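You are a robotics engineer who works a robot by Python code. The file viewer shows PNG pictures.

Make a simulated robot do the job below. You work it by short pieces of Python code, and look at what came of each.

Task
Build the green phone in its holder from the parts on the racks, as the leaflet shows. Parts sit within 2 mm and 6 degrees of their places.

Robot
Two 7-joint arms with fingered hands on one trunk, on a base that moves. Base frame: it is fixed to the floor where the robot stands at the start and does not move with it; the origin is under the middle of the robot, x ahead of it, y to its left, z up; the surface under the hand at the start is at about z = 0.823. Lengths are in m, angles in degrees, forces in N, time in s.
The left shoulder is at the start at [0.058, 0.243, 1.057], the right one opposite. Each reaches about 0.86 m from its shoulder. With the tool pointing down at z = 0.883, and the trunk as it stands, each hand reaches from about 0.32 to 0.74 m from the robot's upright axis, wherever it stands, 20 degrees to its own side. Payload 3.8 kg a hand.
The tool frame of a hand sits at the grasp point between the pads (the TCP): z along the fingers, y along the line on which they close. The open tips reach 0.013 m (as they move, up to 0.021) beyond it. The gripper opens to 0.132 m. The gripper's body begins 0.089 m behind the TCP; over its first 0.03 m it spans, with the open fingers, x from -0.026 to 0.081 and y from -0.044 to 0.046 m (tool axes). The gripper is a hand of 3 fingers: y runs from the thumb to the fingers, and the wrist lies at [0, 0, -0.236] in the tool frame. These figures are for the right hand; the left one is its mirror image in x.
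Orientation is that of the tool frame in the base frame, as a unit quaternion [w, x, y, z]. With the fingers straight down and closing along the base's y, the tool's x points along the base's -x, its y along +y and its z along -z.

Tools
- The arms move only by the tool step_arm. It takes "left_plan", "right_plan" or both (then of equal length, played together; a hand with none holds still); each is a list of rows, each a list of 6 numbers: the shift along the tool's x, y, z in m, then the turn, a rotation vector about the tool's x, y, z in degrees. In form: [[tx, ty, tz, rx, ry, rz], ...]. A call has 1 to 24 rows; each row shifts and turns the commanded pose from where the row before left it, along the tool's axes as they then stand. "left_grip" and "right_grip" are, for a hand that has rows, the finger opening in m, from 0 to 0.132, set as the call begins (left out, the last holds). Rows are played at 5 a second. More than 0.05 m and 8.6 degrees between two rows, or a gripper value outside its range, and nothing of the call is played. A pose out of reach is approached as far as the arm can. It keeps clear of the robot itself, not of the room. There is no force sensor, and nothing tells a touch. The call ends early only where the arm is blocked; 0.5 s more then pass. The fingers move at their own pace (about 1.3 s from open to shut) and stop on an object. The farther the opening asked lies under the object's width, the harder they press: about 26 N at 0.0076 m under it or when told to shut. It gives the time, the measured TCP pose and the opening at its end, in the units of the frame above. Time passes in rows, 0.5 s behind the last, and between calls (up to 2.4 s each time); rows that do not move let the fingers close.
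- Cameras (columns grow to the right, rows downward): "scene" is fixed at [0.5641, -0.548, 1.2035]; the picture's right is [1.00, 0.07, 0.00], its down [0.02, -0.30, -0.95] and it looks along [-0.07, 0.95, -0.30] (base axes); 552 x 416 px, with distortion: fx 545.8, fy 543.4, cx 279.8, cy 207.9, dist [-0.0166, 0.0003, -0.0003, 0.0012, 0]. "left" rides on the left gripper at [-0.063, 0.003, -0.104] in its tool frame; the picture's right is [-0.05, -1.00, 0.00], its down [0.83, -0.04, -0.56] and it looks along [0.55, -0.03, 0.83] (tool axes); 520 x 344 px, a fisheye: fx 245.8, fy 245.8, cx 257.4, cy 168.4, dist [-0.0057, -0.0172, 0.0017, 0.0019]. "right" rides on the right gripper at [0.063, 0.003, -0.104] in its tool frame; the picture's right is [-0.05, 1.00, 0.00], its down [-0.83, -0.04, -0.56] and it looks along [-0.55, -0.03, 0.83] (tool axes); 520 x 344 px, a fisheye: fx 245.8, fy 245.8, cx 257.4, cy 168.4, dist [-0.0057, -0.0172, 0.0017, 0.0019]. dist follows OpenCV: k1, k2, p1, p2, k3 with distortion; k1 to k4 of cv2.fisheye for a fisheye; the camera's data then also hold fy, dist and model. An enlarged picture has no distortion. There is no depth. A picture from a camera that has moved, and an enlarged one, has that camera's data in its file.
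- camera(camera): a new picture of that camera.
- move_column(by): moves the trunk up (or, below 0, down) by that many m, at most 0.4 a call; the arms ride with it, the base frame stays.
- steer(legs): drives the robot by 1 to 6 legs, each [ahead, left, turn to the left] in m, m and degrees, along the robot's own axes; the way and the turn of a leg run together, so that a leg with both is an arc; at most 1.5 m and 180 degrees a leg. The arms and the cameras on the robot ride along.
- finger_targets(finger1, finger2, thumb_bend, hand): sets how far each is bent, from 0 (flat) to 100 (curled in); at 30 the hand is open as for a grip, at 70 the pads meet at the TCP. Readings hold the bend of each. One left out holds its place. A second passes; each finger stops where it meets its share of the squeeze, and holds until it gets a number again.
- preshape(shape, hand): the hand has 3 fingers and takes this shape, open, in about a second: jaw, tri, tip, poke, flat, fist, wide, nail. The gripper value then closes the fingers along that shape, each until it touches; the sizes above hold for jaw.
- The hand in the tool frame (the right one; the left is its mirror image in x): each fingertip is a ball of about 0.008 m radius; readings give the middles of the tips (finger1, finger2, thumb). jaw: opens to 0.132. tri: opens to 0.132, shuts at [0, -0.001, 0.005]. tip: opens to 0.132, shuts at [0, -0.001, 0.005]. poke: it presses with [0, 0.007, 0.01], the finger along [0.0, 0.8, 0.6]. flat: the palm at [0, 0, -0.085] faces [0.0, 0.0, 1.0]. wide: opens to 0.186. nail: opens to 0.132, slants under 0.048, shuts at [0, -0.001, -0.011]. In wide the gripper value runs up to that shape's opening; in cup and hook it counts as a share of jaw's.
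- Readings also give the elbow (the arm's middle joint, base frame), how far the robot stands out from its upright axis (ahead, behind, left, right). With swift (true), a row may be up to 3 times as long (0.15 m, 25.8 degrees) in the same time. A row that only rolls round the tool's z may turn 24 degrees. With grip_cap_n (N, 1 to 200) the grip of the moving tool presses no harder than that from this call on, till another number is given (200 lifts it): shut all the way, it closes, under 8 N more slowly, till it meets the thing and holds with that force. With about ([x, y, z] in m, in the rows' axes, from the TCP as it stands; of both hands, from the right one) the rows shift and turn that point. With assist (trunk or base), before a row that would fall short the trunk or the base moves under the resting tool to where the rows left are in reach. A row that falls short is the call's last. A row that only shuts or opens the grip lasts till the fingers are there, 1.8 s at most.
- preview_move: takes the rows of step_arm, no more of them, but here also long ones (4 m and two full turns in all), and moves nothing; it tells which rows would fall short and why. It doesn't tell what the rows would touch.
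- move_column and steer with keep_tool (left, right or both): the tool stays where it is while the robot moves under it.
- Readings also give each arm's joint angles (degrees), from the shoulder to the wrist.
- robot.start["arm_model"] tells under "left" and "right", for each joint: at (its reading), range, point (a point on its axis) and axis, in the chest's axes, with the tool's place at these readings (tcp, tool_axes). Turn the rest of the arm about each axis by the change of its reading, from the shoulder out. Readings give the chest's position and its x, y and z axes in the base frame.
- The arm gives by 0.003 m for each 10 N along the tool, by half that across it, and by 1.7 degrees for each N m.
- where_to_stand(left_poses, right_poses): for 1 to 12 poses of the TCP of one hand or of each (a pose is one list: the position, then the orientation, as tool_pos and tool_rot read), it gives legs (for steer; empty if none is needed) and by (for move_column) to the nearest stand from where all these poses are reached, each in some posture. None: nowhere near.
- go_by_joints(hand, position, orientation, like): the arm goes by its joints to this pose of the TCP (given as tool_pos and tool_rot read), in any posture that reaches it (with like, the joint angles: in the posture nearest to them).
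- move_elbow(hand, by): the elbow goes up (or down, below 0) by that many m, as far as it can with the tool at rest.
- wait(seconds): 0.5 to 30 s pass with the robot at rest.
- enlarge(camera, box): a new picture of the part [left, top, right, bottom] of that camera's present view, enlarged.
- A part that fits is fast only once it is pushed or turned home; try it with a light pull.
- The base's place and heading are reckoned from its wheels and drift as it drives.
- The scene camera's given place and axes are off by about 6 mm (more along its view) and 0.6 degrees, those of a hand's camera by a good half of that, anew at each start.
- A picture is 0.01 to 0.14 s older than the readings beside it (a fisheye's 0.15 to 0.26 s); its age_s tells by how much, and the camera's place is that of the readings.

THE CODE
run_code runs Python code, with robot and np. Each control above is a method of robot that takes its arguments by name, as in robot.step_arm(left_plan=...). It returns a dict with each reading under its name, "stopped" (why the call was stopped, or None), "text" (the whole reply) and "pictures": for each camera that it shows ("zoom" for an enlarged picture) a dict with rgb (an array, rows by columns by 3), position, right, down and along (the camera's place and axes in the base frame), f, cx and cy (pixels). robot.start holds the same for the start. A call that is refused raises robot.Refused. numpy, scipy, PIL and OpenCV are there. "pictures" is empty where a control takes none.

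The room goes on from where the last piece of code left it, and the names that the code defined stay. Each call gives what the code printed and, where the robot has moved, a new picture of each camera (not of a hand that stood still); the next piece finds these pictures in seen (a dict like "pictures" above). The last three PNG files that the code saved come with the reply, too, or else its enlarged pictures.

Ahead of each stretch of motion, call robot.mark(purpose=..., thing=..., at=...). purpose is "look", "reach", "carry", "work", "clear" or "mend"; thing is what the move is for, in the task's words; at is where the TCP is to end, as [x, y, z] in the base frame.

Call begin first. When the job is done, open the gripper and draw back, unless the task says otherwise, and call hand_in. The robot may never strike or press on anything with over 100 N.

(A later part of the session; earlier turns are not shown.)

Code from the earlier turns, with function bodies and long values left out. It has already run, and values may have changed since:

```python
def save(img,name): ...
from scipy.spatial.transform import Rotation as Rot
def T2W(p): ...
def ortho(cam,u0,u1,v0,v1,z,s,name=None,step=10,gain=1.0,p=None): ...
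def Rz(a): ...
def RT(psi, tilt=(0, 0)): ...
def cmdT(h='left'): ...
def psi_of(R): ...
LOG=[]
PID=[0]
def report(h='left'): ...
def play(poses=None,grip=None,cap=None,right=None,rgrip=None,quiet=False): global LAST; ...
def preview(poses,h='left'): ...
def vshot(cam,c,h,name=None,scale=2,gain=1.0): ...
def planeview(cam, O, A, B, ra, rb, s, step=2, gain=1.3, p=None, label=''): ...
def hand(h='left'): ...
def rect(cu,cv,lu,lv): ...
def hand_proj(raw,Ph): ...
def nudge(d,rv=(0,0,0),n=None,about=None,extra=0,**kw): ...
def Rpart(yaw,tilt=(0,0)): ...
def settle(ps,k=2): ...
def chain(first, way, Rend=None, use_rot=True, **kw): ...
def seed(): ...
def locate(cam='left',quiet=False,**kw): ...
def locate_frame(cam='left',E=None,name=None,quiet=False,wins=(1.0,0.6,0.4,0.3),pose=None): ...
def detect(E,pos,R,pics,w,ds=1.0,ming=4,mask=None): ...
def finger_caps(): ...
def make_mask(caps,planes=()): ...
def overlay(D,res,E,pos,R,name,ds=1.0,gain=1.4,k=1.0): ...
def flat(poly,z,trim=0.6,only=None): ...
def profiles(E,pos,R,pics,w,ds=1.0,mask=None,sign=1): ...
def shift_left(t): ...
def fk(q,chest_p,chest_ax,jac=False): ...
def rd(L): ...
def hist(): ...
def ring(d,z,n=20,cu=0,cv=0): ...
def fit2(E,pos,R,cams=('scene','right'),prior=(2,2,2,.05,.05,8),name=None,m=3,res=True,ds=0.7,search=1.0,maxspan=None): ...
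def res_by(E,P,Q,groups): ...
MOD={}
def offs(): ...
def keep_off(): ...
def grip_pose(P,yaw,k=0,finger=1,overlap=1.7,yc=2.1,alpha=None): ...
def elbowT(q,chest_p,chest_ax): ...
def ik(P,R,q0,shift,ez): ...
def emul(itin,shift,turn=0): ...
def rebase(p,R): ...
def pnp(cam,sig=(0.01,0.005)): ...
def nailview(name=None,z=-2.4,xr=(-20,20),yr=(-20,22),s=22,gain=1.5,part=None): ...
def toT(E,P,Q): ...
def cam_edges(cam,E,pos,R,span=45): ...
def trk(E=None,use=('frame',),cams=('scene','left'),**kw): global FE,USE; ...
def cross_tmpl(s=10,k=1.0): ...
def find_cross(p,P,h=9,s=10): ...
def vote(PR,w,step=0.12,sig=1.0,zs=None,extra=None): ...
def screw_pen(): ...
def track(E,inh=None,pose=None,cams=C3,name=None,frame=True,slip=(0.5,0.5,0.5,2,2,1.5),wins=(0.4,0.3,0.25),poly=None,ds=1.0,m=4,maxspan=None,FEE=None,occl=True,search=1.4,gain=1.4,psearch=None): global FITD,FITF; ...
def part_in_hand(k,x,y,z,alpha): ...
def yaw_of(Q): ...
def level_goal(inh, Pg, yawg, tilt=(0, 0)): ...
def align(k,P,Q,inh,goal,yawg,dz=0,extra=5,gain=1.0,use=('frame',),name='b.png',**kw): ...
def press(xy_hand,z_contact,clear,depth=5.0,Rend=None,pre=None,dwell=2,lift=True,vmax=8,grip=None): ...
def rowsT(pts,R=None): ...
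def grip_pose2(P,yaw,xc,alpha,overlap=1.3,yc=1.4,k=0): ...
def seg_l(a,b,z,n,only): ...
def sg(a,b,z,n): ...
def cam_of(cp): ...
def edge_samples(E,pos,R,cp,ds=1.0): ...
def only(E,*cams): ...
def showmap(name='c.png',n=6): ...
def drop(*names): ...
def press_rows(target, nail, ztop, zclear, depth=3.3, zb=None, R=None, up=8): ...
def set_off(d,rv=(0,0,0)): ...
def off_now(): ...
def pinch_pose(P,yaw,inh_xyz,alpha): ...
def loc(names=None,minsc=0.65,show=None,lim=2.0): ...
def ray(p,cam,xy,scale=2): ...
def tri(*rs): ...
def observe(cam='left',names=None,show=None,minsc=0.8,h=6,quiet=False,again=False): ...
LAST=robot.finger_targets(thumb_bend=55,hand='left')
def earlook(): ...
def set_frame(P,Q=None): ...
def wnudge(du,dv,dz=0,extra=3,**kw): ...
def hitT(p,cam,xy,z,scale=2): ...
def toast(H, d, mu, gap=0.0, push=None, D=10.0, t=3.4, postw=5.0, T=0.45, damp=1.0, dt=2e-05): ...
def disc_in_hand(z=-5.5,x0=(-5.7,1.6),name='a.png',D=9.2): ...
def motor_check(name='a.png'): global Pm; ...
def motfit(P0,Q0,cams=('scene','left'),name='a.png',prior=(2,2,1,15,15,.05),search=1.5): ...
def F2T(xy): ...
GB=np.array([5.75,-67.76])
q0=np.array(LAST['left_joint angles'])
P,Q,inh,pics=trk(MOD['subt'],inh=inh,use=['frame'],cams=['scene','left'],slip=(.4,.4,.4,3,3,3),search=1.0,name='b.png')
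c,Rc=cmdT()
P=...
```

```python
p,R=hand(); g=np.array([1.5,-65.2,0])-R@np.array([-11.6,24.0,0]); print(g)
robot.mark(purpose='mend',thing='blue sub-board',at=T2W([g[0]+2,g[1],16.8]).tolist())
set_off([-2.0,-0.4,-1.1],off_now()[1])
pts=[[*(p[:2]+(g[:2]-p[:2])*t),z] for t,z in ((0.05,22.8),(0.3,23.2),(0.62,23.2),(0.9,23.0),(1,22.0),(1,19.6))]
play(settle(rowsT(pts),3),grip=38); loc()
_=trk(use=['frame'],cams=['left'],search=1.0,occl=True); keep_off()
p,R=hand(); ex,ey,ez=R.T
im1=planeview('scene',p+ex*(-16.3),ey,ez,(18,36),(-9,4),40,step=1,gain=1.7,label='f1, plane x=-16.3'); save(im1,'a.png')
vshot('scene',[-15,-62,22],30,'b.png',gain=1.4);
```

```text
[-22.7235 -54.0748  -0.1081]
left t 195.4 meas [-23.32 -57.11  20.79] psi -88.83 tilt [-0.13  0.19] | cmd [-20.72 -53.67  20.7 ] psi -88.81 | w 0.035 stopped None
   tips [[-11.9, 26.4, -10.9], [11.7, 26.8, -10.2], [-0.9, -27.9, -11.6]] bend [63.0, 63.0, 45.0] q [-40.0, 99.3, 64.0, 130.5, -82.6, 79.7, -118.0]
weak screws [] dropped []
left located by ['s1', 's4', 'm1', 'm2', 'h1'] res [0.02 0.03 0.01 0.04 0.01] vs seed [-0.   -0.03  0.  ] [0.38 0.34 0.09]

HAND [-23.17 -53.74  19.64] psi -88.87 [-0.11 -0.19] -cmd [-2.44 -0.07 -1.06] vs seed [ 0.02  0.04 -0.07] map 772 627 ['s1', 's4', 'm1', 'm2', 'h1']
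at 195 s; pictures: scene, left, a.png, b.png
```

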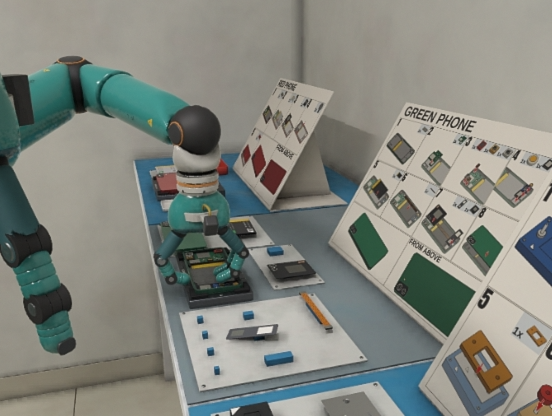

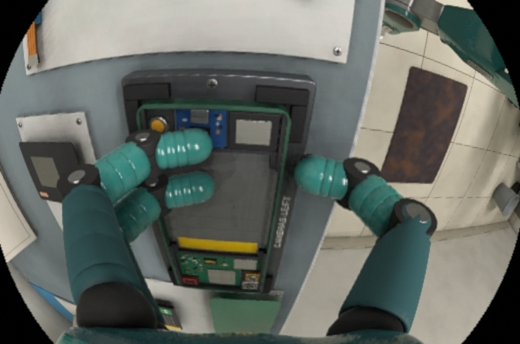

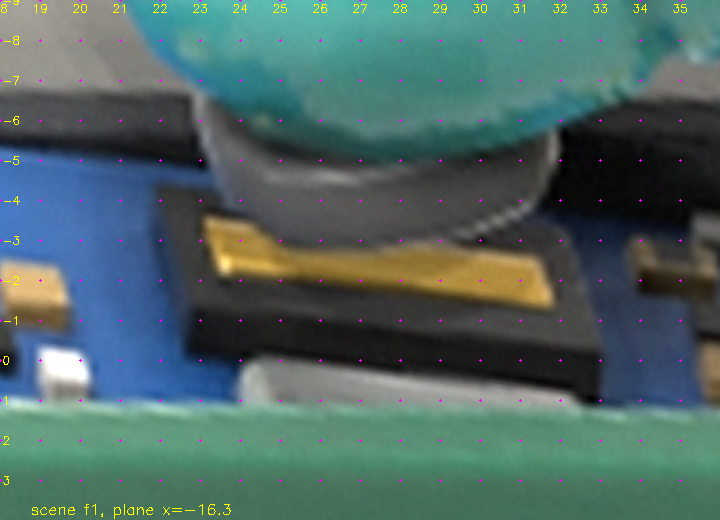

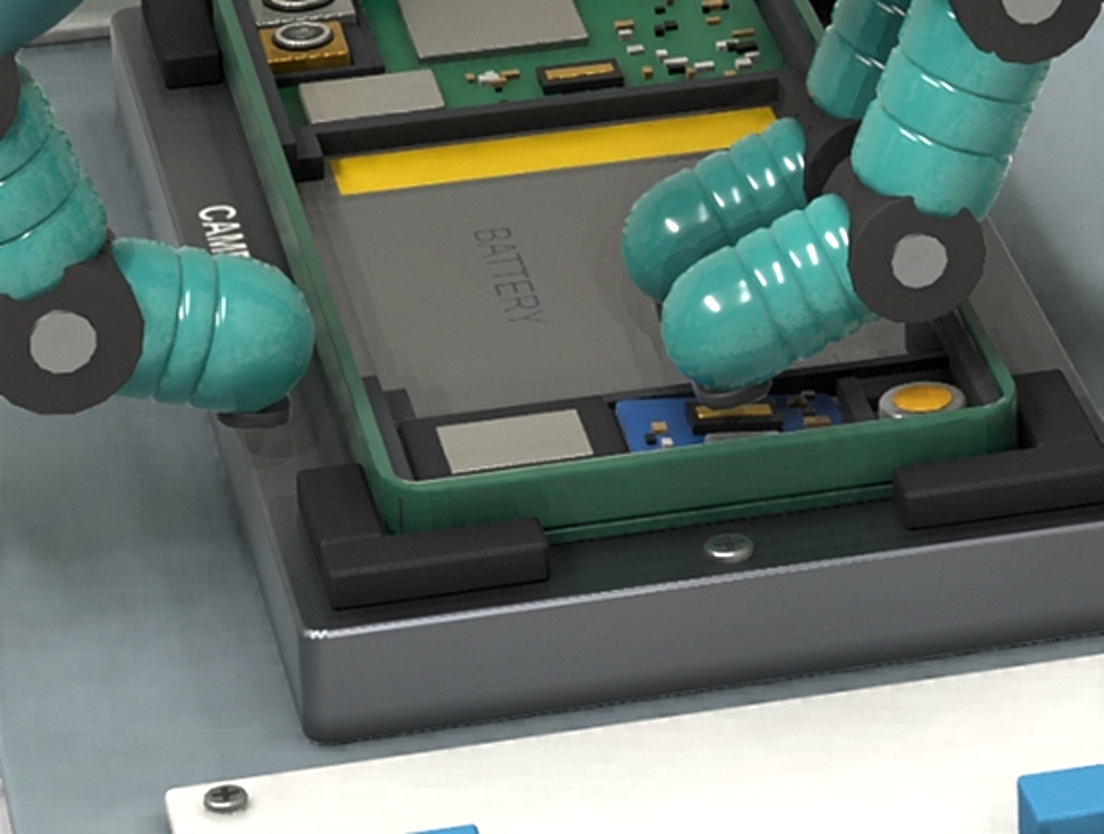

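```python
c,Rc=cmdT()
pts=[[0,0,-1.7],[0,0,-3.0],[0.3,0,-3.0],[1.0,0,-3.0],[1.7,0,-3.0]]
play(settle([(c+np.array(d),Rc) for d in pts],3)); loc()
_=trk(use=['frame'],cams=['left'],search=1.0,occl=True); keep_off()
P,Q,_,pics=trk(MOD['sub'][1:3],pose=(np.r_[GB,17.5],np.eye(3)),use=['frame'],cams=['scene','left'],slip=(1,1,1,3,6,4),search=1.5,name='c.png',ds=0.6)
vshot('left',[6,-67.5,18],17,'a.png',gain=1.5);
vshot('scene',[6,-65,19],16,'b.png',gain=1.4);
```

```text
left t 197.1 meas [-21.62 -57.43  17.99] psi -88.83 tilt [-0.07  0.09] | cmd [-19.02 -53.67  17.7 ] psi -88.81 | w 0.0374 stopped None
   tips [[-12.0, 26.7, -10.6], [11.7, 26.8, -10.2], [-0.9, -27.9, -11.6]] bend [63.0, 63.0, 46.0] q [-40.0, 99.8, 63.3, 130.2, -82.9, 78.9, -118.0]
weak screws [] dropped []
left located by ['s1', 's4', 'm1', 'm2', 'h1'] res [0.01 0.03 0.01 0.02 0.01] vs seed [-0.05 -0.01  0.04] [-0.4  -0.12 -0.91]

HAND [-21.04 -54.39  17.25] psi -88.84 [-0.14 -0.2 ] -cmd [-2.01 -0.72 -0.45] vs seed [ 0.    0.02 -0.02] map 787 629 ['s1', 's4', 'm1', 'm2', 'h1']
  vote part [-0.42  0.54  1.26] 0.4
PART [  5.32 -67.5   17.83] yaw -0.09 tilt [3.46 5.38] [('scene', 28, 28), ('left', 36, 36)] slip [-0.43  0.26  0.33  3.45  5.38 -0.25] in hand [-13.65  26.09  -0.45]
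HAND [-21.04 -54.38  17.25] psi -88.84 [-0.14 -0.21] -cmd [-2.02 -0.71 -0.45] vs seed [-0.01  0.01 -0.01] map 782 631 ['s1', 's4', 'm1', 'm2', 'h1']
at 197 s; pictures: scene, left, c.png, a.png, b.png
```

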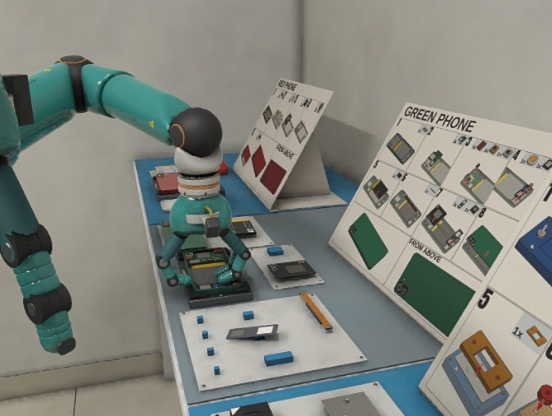

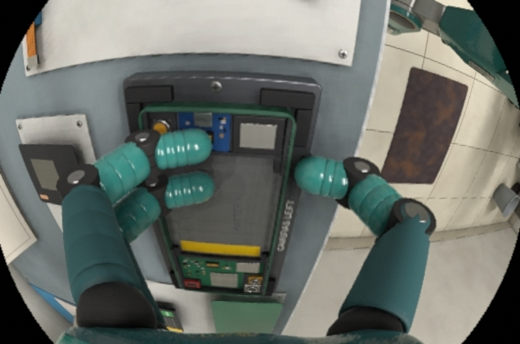

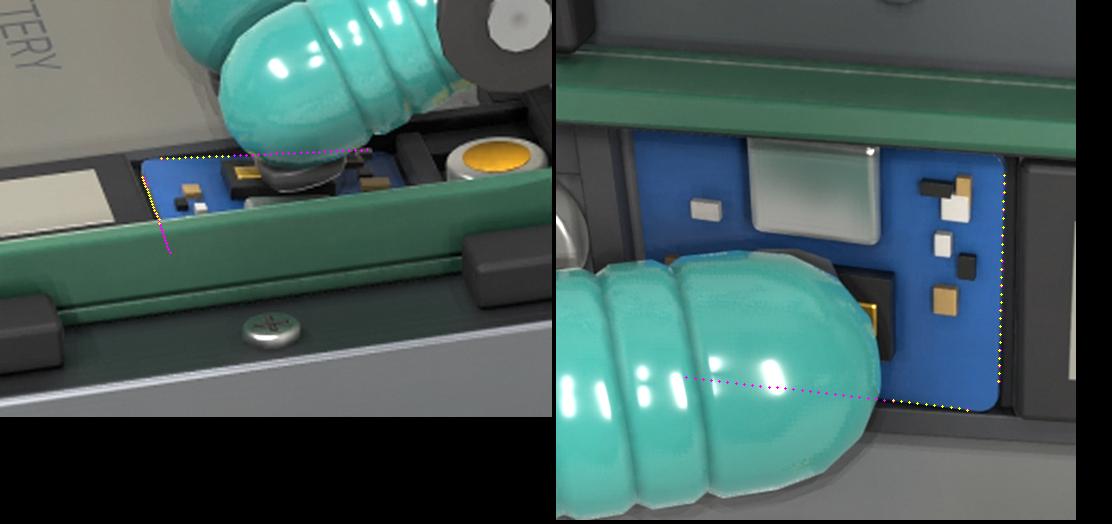

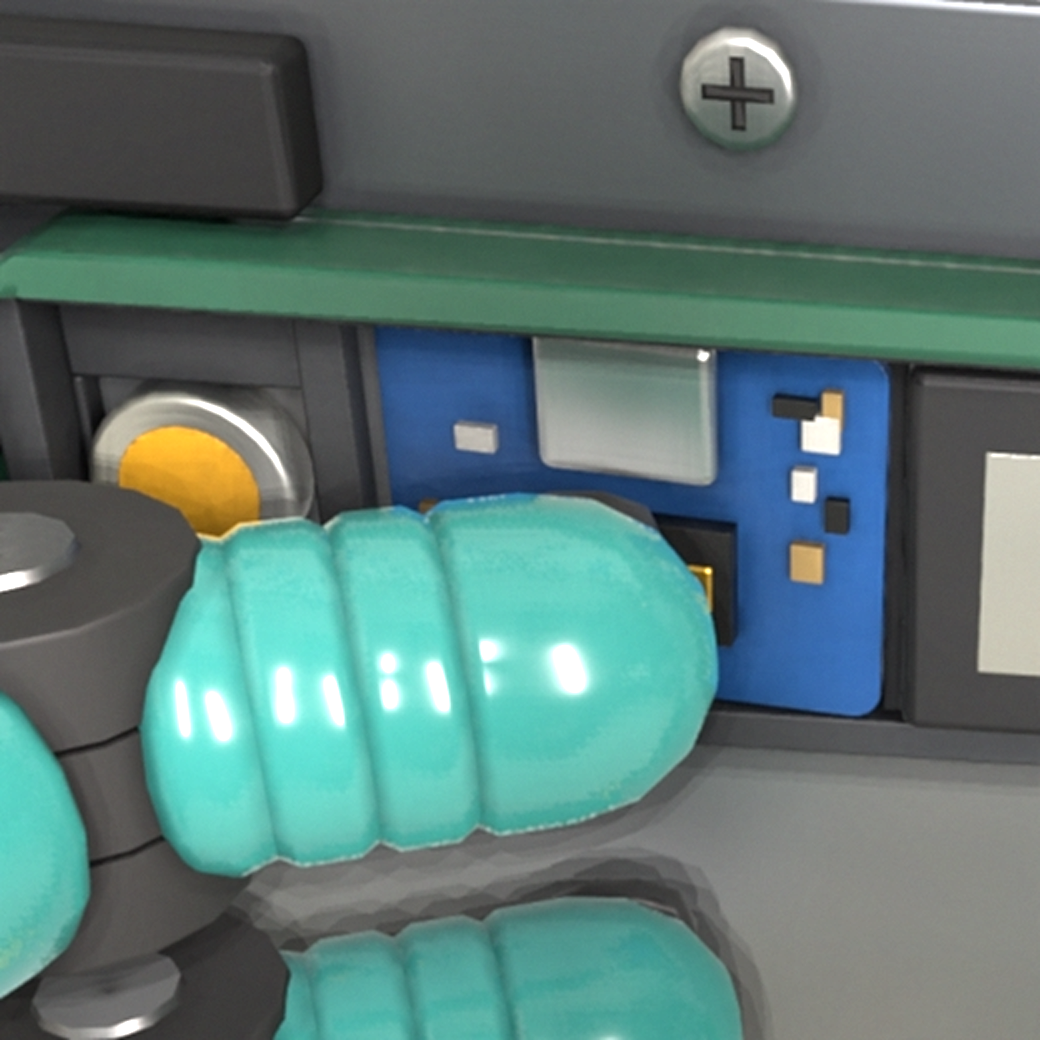

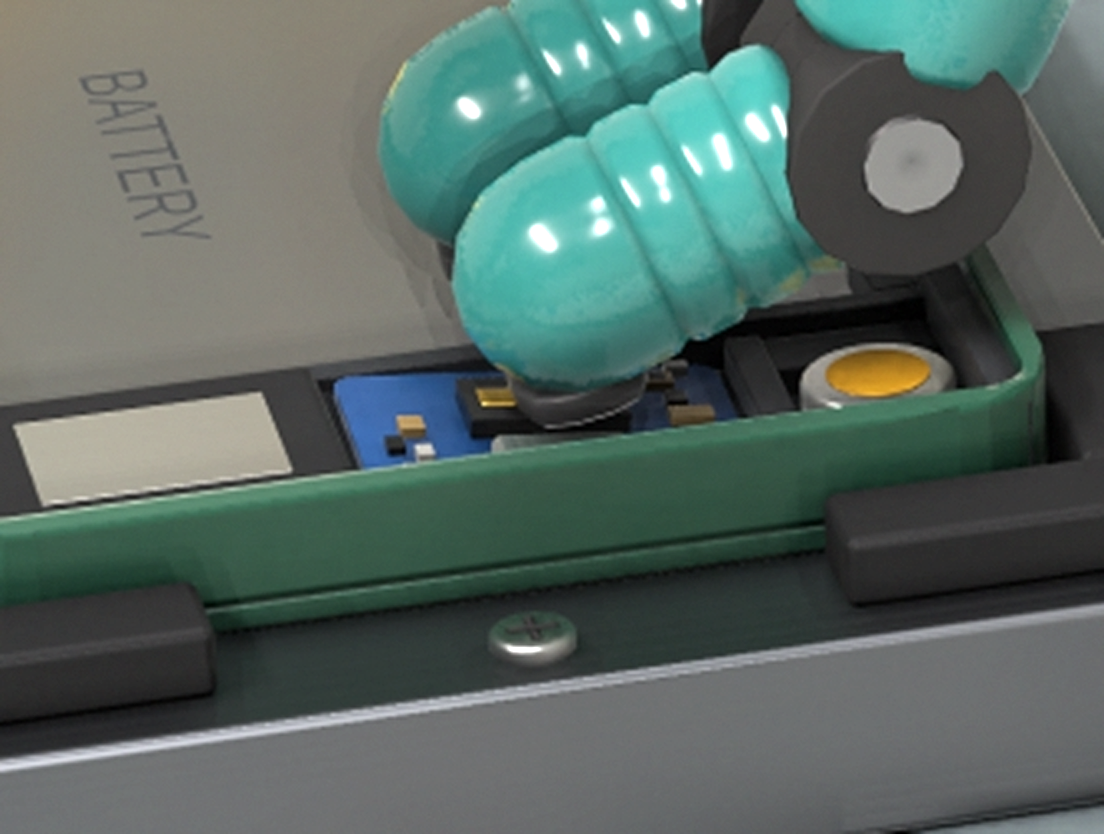

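```python
c,Rc=cmdT()
play([(c+[0,0,5],Rc),(c+[-0.5,0,15],Rc),(c+[-1,0,25],Rc)],quiet=True)
LAST=robot.finger_targets(finger1=58,hand='left'); PID[0]+=1; report()
loc(); _=trk(use=['frame'],cams=['left'],search=1.0,occl=False); keep_off()
vshot('scene',[0,-62,35],30,'b.png',gain=1.4);
```

```text
left t 199.4 meas [-23.79 -55.54  42.89] psi -88.83 tilt [-0.13  0.19] | cmd [-20.02 -53.67  42.7 ] psi -88.81 | w 0.0419 stopped None
   tips [[-13.1, 26.0, 3.1], [11.7, 26.8, -10.2], [-0.9, -27.9, -11.6]] bend [60.0, 63.0, 46.0] q [-37.5, 98.5, 66.5, 130.0, -79.8, 84.0, -118.5]
weak screws [] dropped []
left located by ['s1', 's4', 'm1', 'h1'] res [0.   0.01 0.02 0.01] vs seed [ 0.01 -0.01 -0.04] [0.08 0.65 1.  ]

HAND [-22.22 -53.29  41.72] psi -88.87 [-0.11 -0.19] -cmd [-2.2   0.38 -0.98] vs seed [-0.   -0.01 -0.07] map 833 692 ['s1', 's4', 'm1', 'h1']
at 199 s; pictures: scene, left, b.png
```

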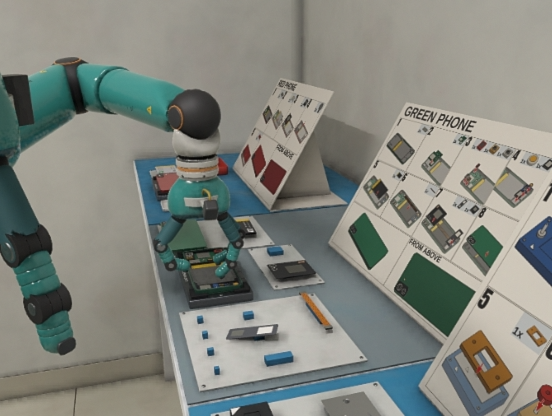

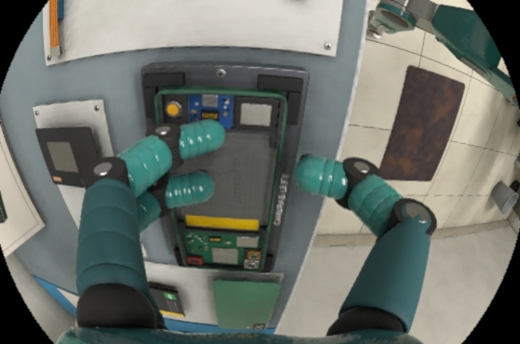

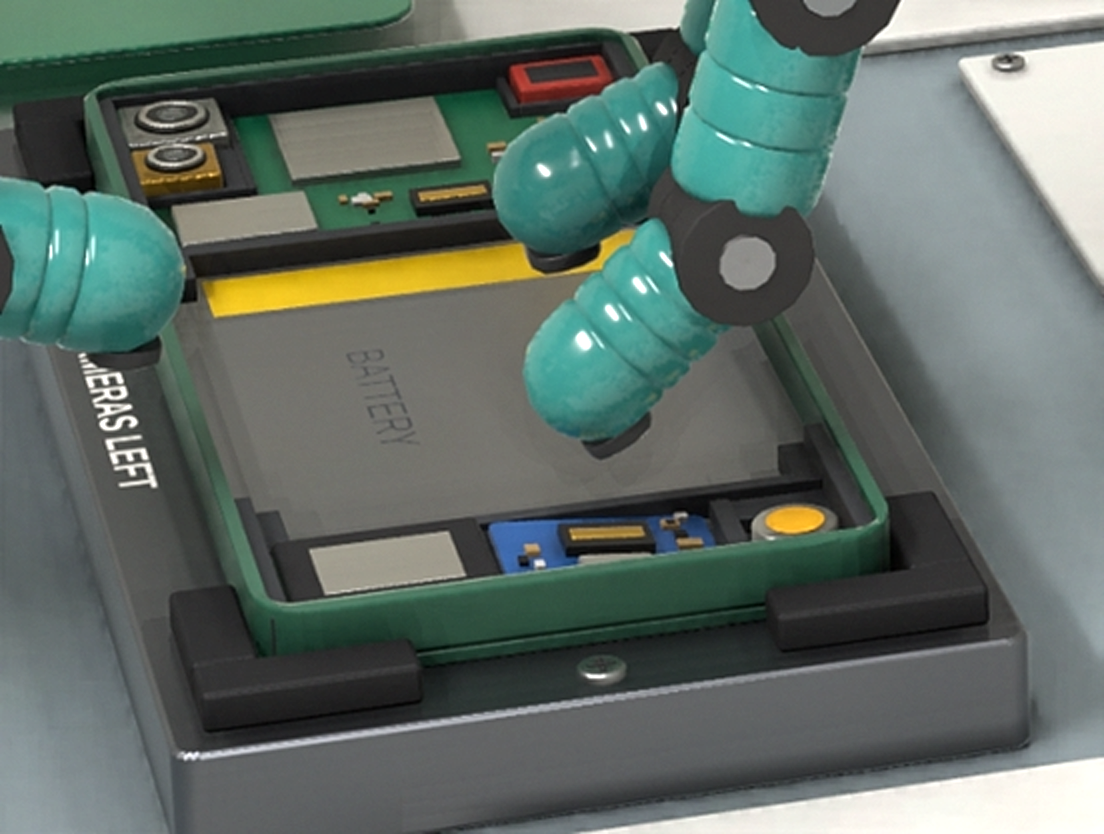

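```python
p,R=hand(); ex,ey,ez=R.T
im1=planeview('scene',p+ex*(-16.3),ey,ez,(18,40),(2,18),40,step=1,gain=1.6,label='f1, plane x=-16.3'); save(im1,'a.png')
P,Q,_,pics=trk(flat(rect(0,2.75,8.3,2.4),1.4,trim=0.5)+only(MOD['sub'][:3],'left'),pose=(np.array([5.18,-67.77,18.7]),Rpart(-1.0,(0,5.5))),use=['frame'],cams=['scene','left'],slip=(1,1,1,6,6,4),search=0.8,name='b.png',ds=0.6,occl=False)
ortho('left',-12,24,-82,-54,19,28,'c.png',step=2,gain=1.6);
```

```text
vote part [ 0.04  0.04 -0.08] 0.51
PART [  5.23 -67.73  18.54] yaw -0.52 tilt [1.66 5.55] [('scene', 28, 25), ('left', 93, 87)] slip [ 0.05  0.04 -0.16  1.7   0.04  0.32] in hand [-14.94  27.09  23.3 ]
HAND [-22.23 -53.29  41.71] psi -88.87 [-0.11 -0.19] -cmd [-2.2   0.38 -0.99] vs seed [-0.    0.   -0.01] map 831 689 ['s1', 's4', 'm1', 'h1']
at 199 s; pictures: a.png, b.png, c.png
```

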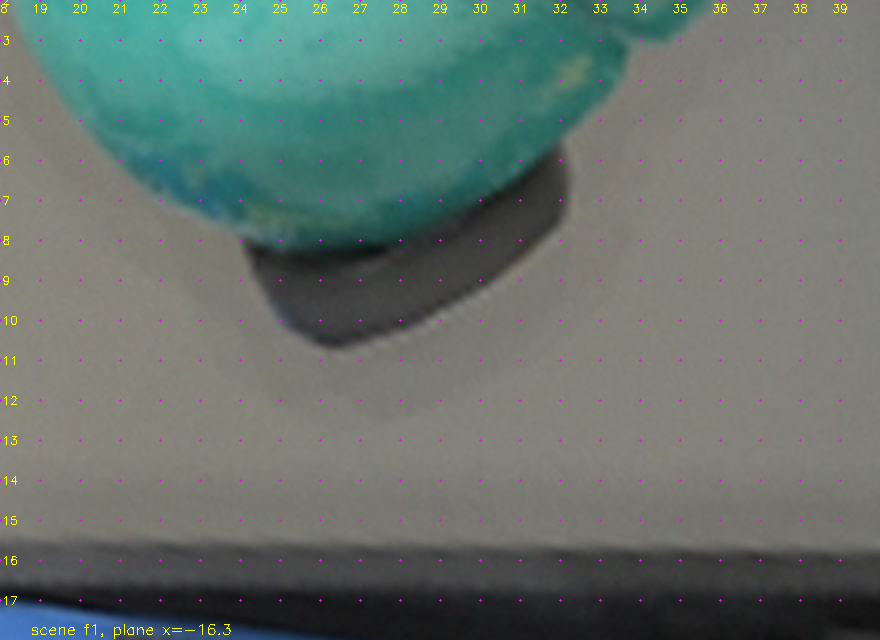

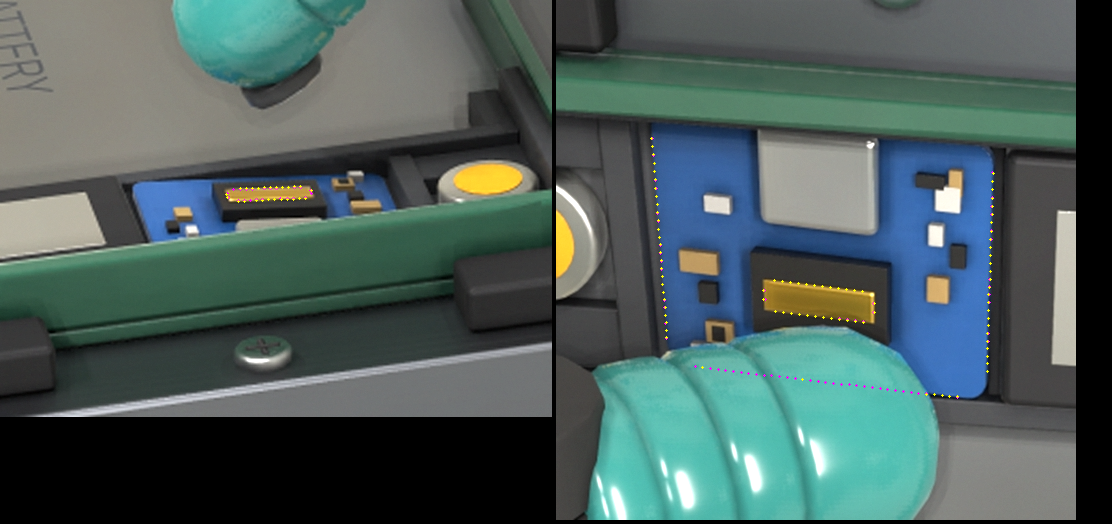

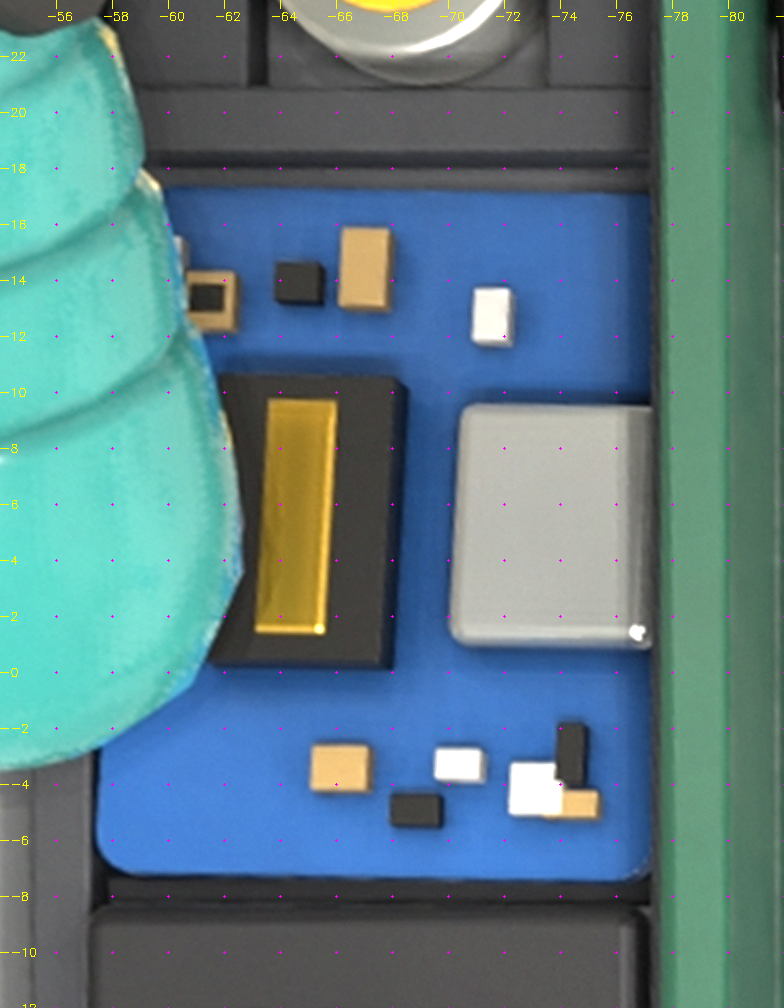

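```python
p,R=hand(); g=np.array([-2.5,-65.0,0])-R@np.array([-12.2,26.3,0]); print(g)
set_off([-2.1,-0.2,-1.0],off_now()[1])
pts=[[*(p[:2]+(g[:2]-p[:2])*t),z] for t,z in ((0.5,38.5),(0.95,34),(1,31.2),(1,29.4),(1,28.2))]+[[g[0]+d,g[1],28.2] for d in (0.4,1.3,2.2,2.8)]
play(settle(rowsT(pts),2)); loc()
_=trk(use=['frame'],cams=['left'],search=1.0,occl=False); keep_off()
vshot('left',[6,-67.5,18],17,'a.png',gain=1.5);
vshot('scene',[6,-65,19],16,'b.png',gain=1.4);
```

```text
[-29.0356 -53.3218  -0.1098]
left t 202.1 meas [-26.45 -56.35  33.59] psi -88.83 tilt [-0.3  -0.77] | cmd [-24.14 -53.12  29.2 ] psi -88.81 | w 0.0518 stopped None
   tips [[-12.0, 34.8, 6.0], [11.7, 26.8, -10.2], [-0.9, -27.9, -11.6]] bend [53.0, 63.0, 46.0] q [-37.9, 97.8, 65.1, 131.6, -81.9, 82.1, -117.7]
weak screws [('s4', [-0.49, 0.03])] dropped []
left located by ['s1', 'm1', 'h1', 's4'] res [0.01 0.04 0.01 0.04] vs seed [-0.2   0.58  0.34] [ 1.52  1.7  -3.12]

HAND [-26.63 -53.99  31.46] psi -88.87 [-0.33 -0.91] -cmd [-2.49 -0.86  2.26] vs seed [-0.14  0.02 -0.05] map 822 625 ['s1', 'm1', 'h1', 's4']
at 202 s; pictures: scene, left, a.png, b.png
```

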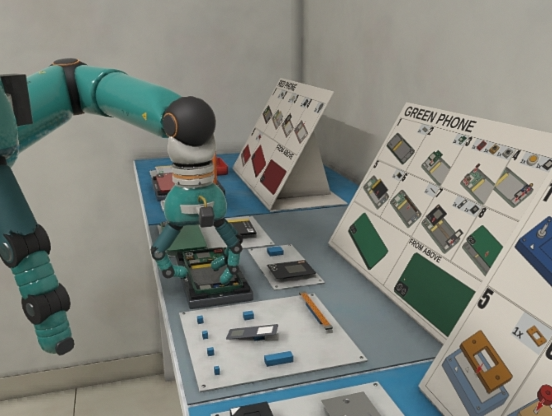

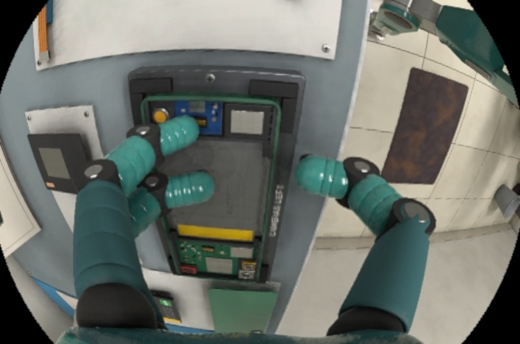

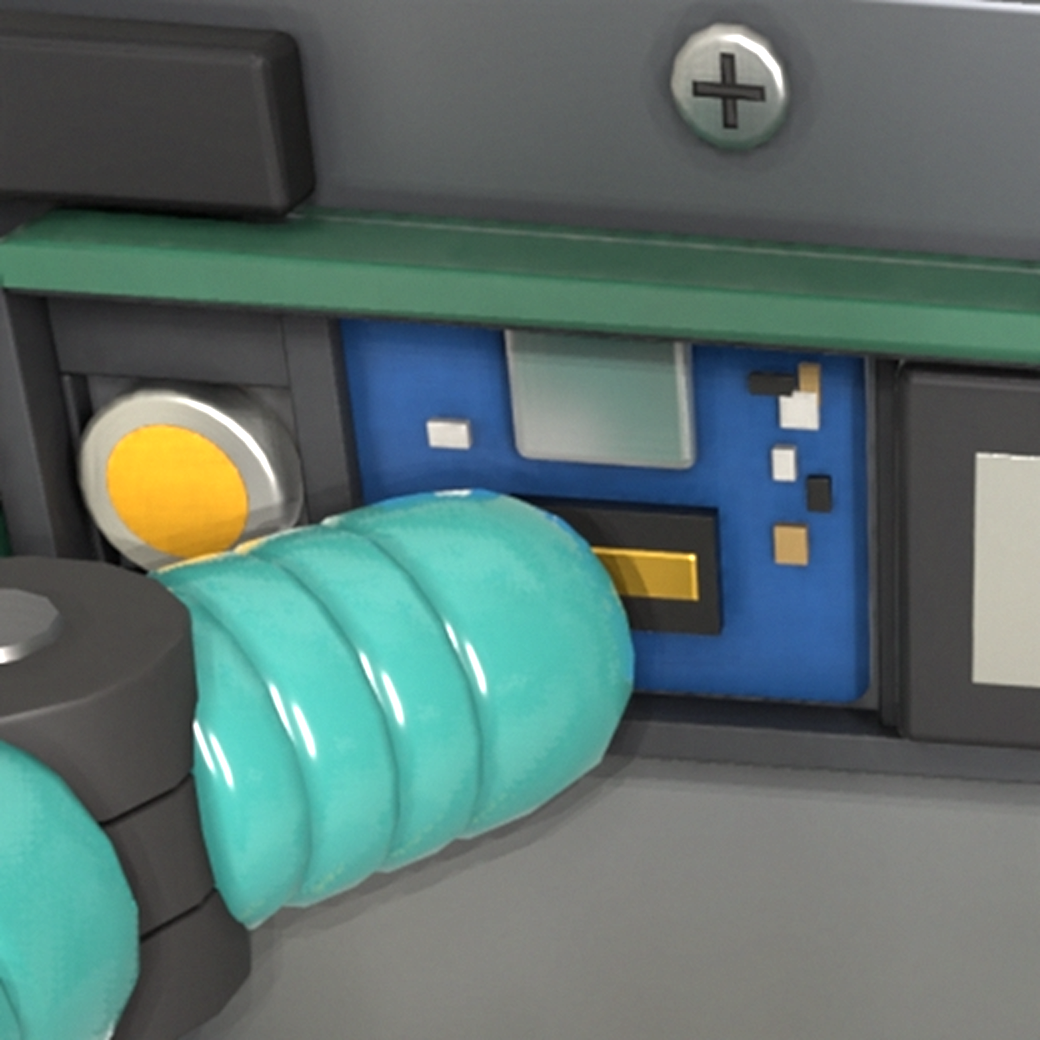

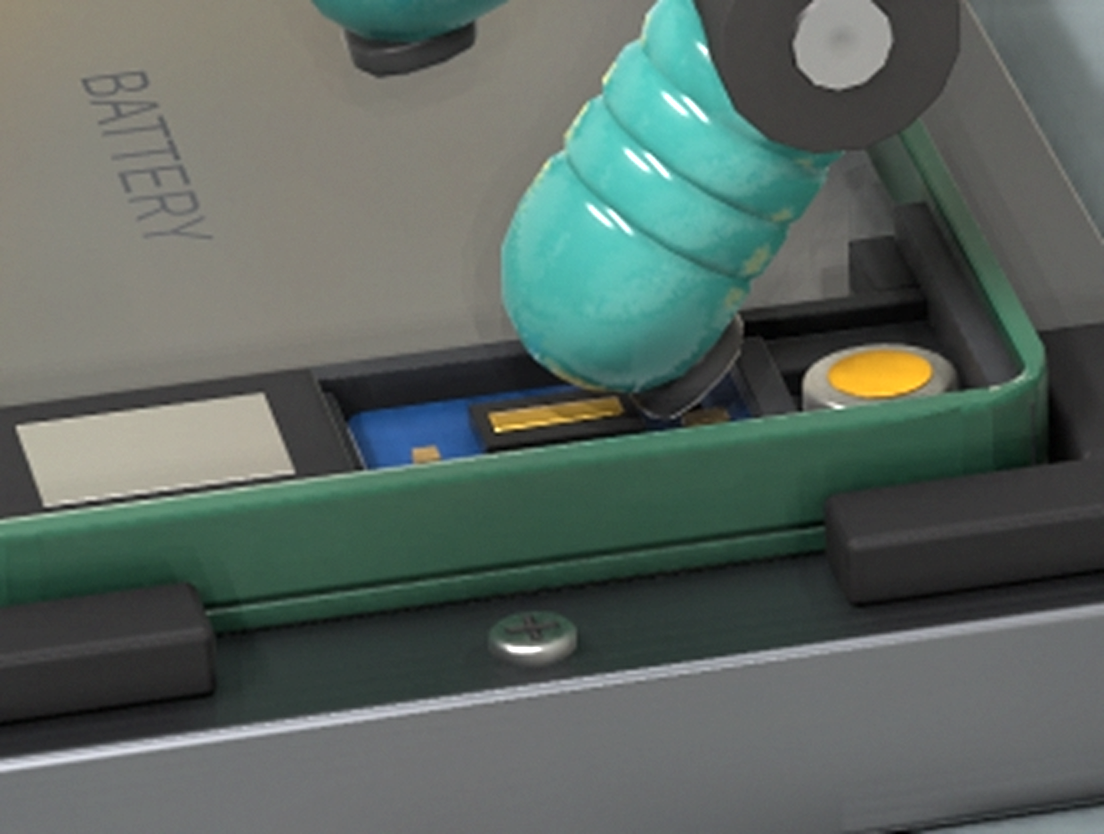

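```python
seenw=set()
for pid,cmd,L in LOG:
    w=round(L['left_width']*1000)
    if w>=30 and (L['left_shape'],w) not in seenw:
        seenw.add((L['left_shape'],w)); print(pid,L['left_shape'],w,(np.array(L['left_fingertips'])*1000).round(1).tolist(),L['left_bend'])
print(robot.start['arm_model']['left'])
ortho('scene',40,145,135,265,16.3,7,'a.png',step=10,gain=1.3);
vshot('scene',[60,190,10],75,'b.png',gain=1.2);
```

```text
1 nail 32 [[-12.3, 23.6, -10.8], [10.8, 24.4, -11.1], [0.0, -26.0, -11.9]] [65.0, 65.0, 48.0]
2 nail 43 [[-11.1, 30.4, -11.2], [11.6, 29.7, -10.5], [0.2, -31.3, -12.1]] [60.0, 60.0, 42.0]
5 nail 39 [[-11.9, 27.9, -11.7], [11.8, 27.9, -11.2], [0.5, -27.7, -11.1]] [62.0, 62.0, 46.0]
11 nail 42 [[-11.8, 29.9, -10.9], [12.8, 29.6, -11.2], [0.4, -31.7, -12.5]] [60.0, 60.0, 42.0]
12 nail 44 [[-11.8, 29.9, -10.9], [12.8, 29.6, -11.2], [0.3, -31.0, -13.1]] [60.0, 60.0, 42.0]
29 nail 30 [[-12.1, 23.2, -10.5], [12.8, 22.4, -9.7], [-0.1, -22.6, -13.2]] [66.0, 66.0, 50.0]
70 nail 60 [[-12.6, 37.3, -3.4], [12.4, 37.4, -3.2], [-1.0, -39.5, -3.4]] [53.0, 53.0, 42.0]
73 fingers 58 [[-12.6, 37.3, -3.4], [12.4, 37.4, -3.2], [-0.7, -33.2, 3.8]] [53.0, 53.0, 55.0]
74 fingers 51 [[-12.6, 37.3, -3.4], [12.4, 37.4, -3.2], [-0.8, -27.2, 2.7]] [53.0, 53.0, 56.0]
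75 fingers 54 [[-12.6, 37.3, -3.4], [12.4, 37.4, -3.2], [0.0, -29.6, 2.5]] [53.0, 53.0, 56.0]
123 nail 35 [[-11.9, 26.4, -10.9], [11.7, 26.8, -10.2], [-0.9, -27.9, -11.6]] [63.0, 63.0, 45.0]
124 nail 37 [[-12.0, 26.7, -10.6], [11.7, 26.8, -10.2], [-0.9, -27.9, -11.6]] [63.0, 63.0, 46.0]
125 nail 38 [[-11.9, 27.2, -9.8], [11.7, 26.8, -10.2], [-0.9, -27.9, -11.6]] [63.0, 63.0, 46.0]
127 fingers 52 [[-12.0, 34.8, 6.0], [11.7, 26.8, -10.2], [-0.9, -27.9, -11.6]] [53.0, 63.0, 46.0]
{'at': [-12.57, 101.26, 76.47, 117.59, -61.55, 115.16, -48.24], 'range': [[-66.0, 170.0], [-23.0, 147.0], [-147.0, 147.0], [2.0, 144.0], [-164.0, 164.0], [-115.0, 115.0], [-172.0, 172.0]], 'point': [[0.02, 0.1739, 0.0], [0.0156, 0.2428, 0.0005], [0.0134, 0.3375, 0.0196], [0.0213, 0.5537, 0.0903], [0.0648, 0.5197, 0.1734], [0.1456, 0.3977, 0.3132], [0.1712, 0.3977, 0.2645]], 'axis': [[0.0, -0.9553, -0.2955], [0.976, 0.0643, -0.2079], [0.0225, -0.98, -0.1977], [0.8983, 0.1066, -0.4262], [-0.3993, 0.6028, -0.6908], [0.5892, 0.746, 0.3105], [-0.4661, -0.0001, 0.8847]], 'slides': [False, False, False, False, False, False, False], 'tcp': [0.2557, 0.3978, 0.1041], 'tool_axes': [[-0.8847, -0.0001, -0.4661], [-0.0002, 1.0, 0.0], [0.4661, 0.0001, -0.8847]]}
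at 202 s; pictures: a.png, b.png
```

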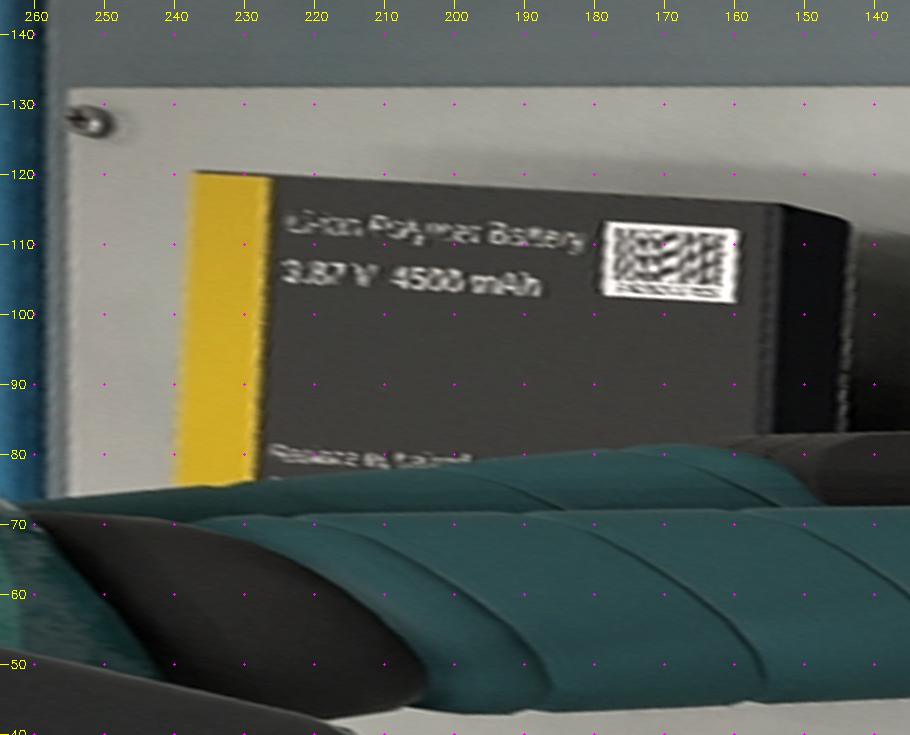

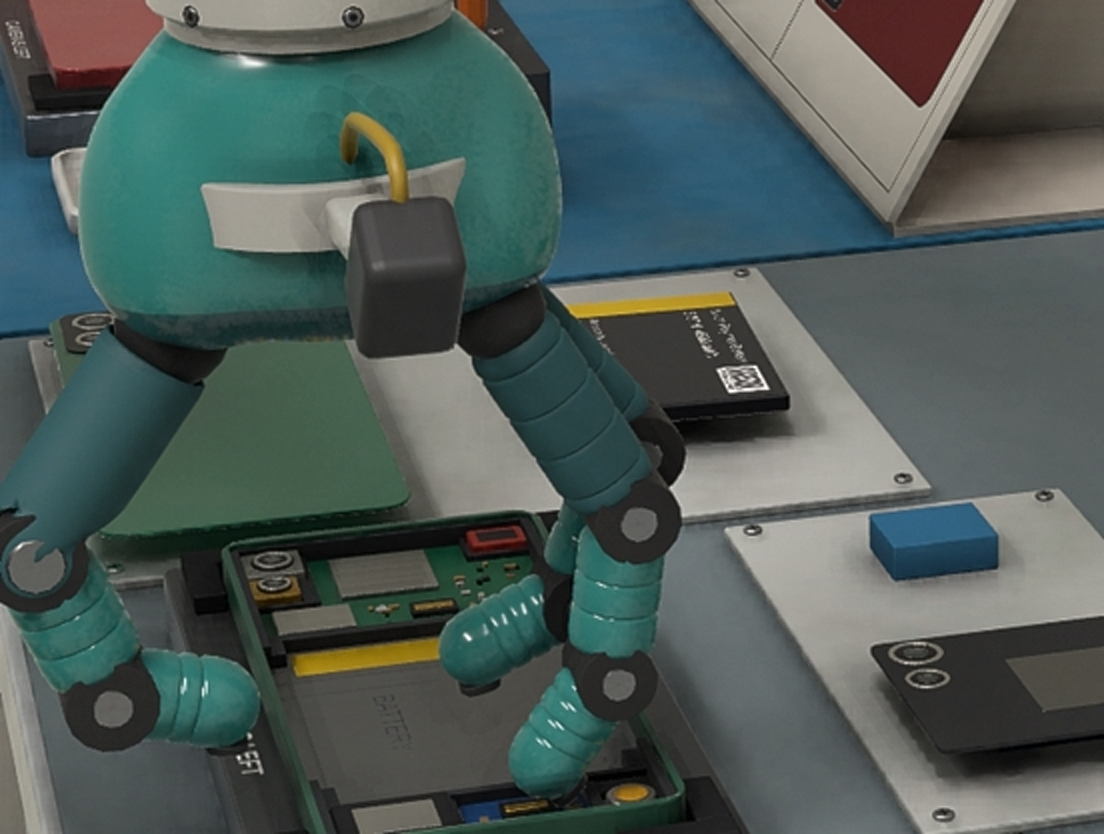

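```python
Pt=np.array([90.6,197.0,16.3]); yt=-3.3
c,Rc=cmdT(); p,R=hand()
Rg=RT(-90+yt); g=Pt-Rg@np.array([0.3,1.5,0]); g[2]=21.5
set_off([-2.0,-0.3,-1.0],[-0.1,-0.15,-0.06])
pre=[(c+[0,0,6],Rc),(c+[0,0,14],Rc)]
ps=chain(pre,[[p[0]+2,p[1]+6,52],[g[0]-3,g[1]-12,42],g],Rend=Rg,vmax=35)
print(len(ps)); print(preview(ps)); print(preview(ps+rowsT([[g[0],g[1],10]],Rg)))
```

```text
13
left hand would fall short: row 12, 13 (row 12: joint 7 at its end (1 is at the shoulder); short by 0.008 m and 0.0 degrees; another posture of the arm reaches the last pose; with assist the robot looks for a place from which the rows are in reach)
left fingertips at the last pose, as now bent (base frame): [[0.444, 0.466, 0.837], [0.429, 0.487, 0.853], [0.38, 0.459, 0.855]]
left hand would fall short: row 12, 13 (row 12: joint 7 at its end (1 is at the shoulder); short by 0.008 m and 0.0 degrees; another posture of the arm reaches the last pose; with assist the robot looks for a place from which the rows are in reach)
left fingertips at the last pose, as now bent (base frame): [[0.444, 0.466, 0.826], [0.429, 0.487, 0.841], [0.38, 0.459, 0.844]]
at 202 s; pictures: scene
```

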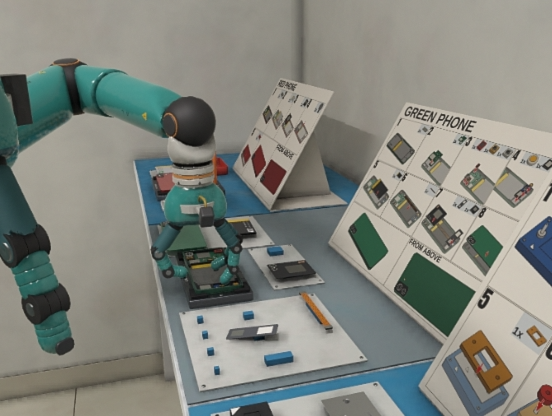

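```python
def path_psi(first,way,psi_end,wmax=8.3,vmax=35,rot_span=(0,1),rnd=12):
    # like chain, but turns about the vertical through the given sense (psi counts on)
    d,dR=offs(); psi0=psi_of(dR@first[-1][1]); n=max(int(np.ceil(abs(psi_end-psi0)/wmax/(rot_span[1]-rot_span[0]))),len(chain(first,way,vmax=vmax,rnd=rnd))-len(first))
    nx=chain(first,way,n=n,rnd=rnd)[len(first):]
    R0=first[-1][1]; R1=dR.T@RT(psi_end); rest=Rot.from_matrix(R1@(Rz(psi_end-psi0)@R0).T).as_rotvec()
    out=[]
    for i,(P_,_) in enumerate(nx):
        f=np.clip(((i+1)/n-rot_span[0])/(rot_span[1]-rot_span[0]),0,1)
        out.append((P_,Rot.from_rotvec(rest*f).as_matrix()@Rz((psi_end-psi0)*f)@R0))
    return first+out
Rg=RT(90+yt); g=Pt-Rg@np.array([0.3,1.5,0]); g[2]=22.0
set_off([1.5,0.8,-1.0],[-0.1,-0.1,-0.06])
ps=path_psi(pre,[[p[0]+6,p[1]+6,54],[g[0]-3,g[1]-12,45],g],90+yt,wmax=8.45)
print(len(ps)); print(preview(ps))
```

```text
23
every row is in reach
left fingertips at the last pose, as now bent (base frame): [[0.37, 0.467, 0.838], [0.385, 0.447, 0.854], [0.433, 0.475, 0.856]]
at 202 s; pictures: scene
```

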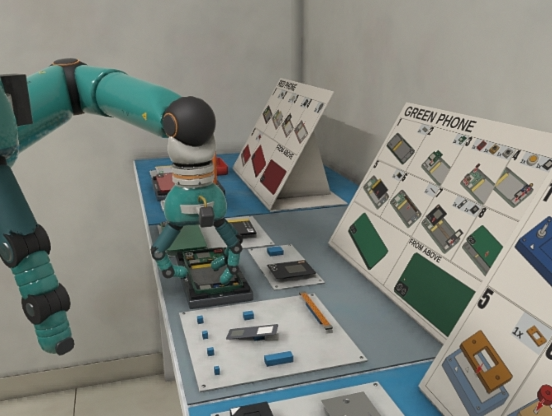

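```python
robot.mark(purpose='clear',thing='blue sub-board',at=T2W(p+[0,0,12]).tolist())
play(pre,quiet=True)
robot.mark(purpose='reach',thing='battery',at=T2W([g[0],g[1],12.5]).tolist())
play(settle(ps[2:],3),grip=54,cap=200); print(LAST['left_shape'])
loc()
vshot('scene',Pt,50,'b.png',gain=1.2);
```

```text
left t 207.8 meas [ 88.43 192.93  20.29] psi 86.40 tilt [-0.32  0.07] | cmd [ 90.61 196.41  23.  ] psi 86.76 | w 0.0529 stopped None
   tips [[-11.9, 34.6, -7.5], [12.0, 34.7, -7.1], [0.3, -36.2, -8.0]] bend [56.0, 56.0, 42.0] q [-46.1, 96.9, 59.5, 79.3, -74.8, 79.7, 1.6]
nail
weak screws [] dropped []
left located by ['m3', 'm4', 'b2', 'b4', 'h2'] res [0.02 0.02 0.01 0.02 0.03] vs seed [0.27 0.41 0.02] [ 2.46 -0.86  2.53]
at 208 s; pictures: scene, left, b.png
```

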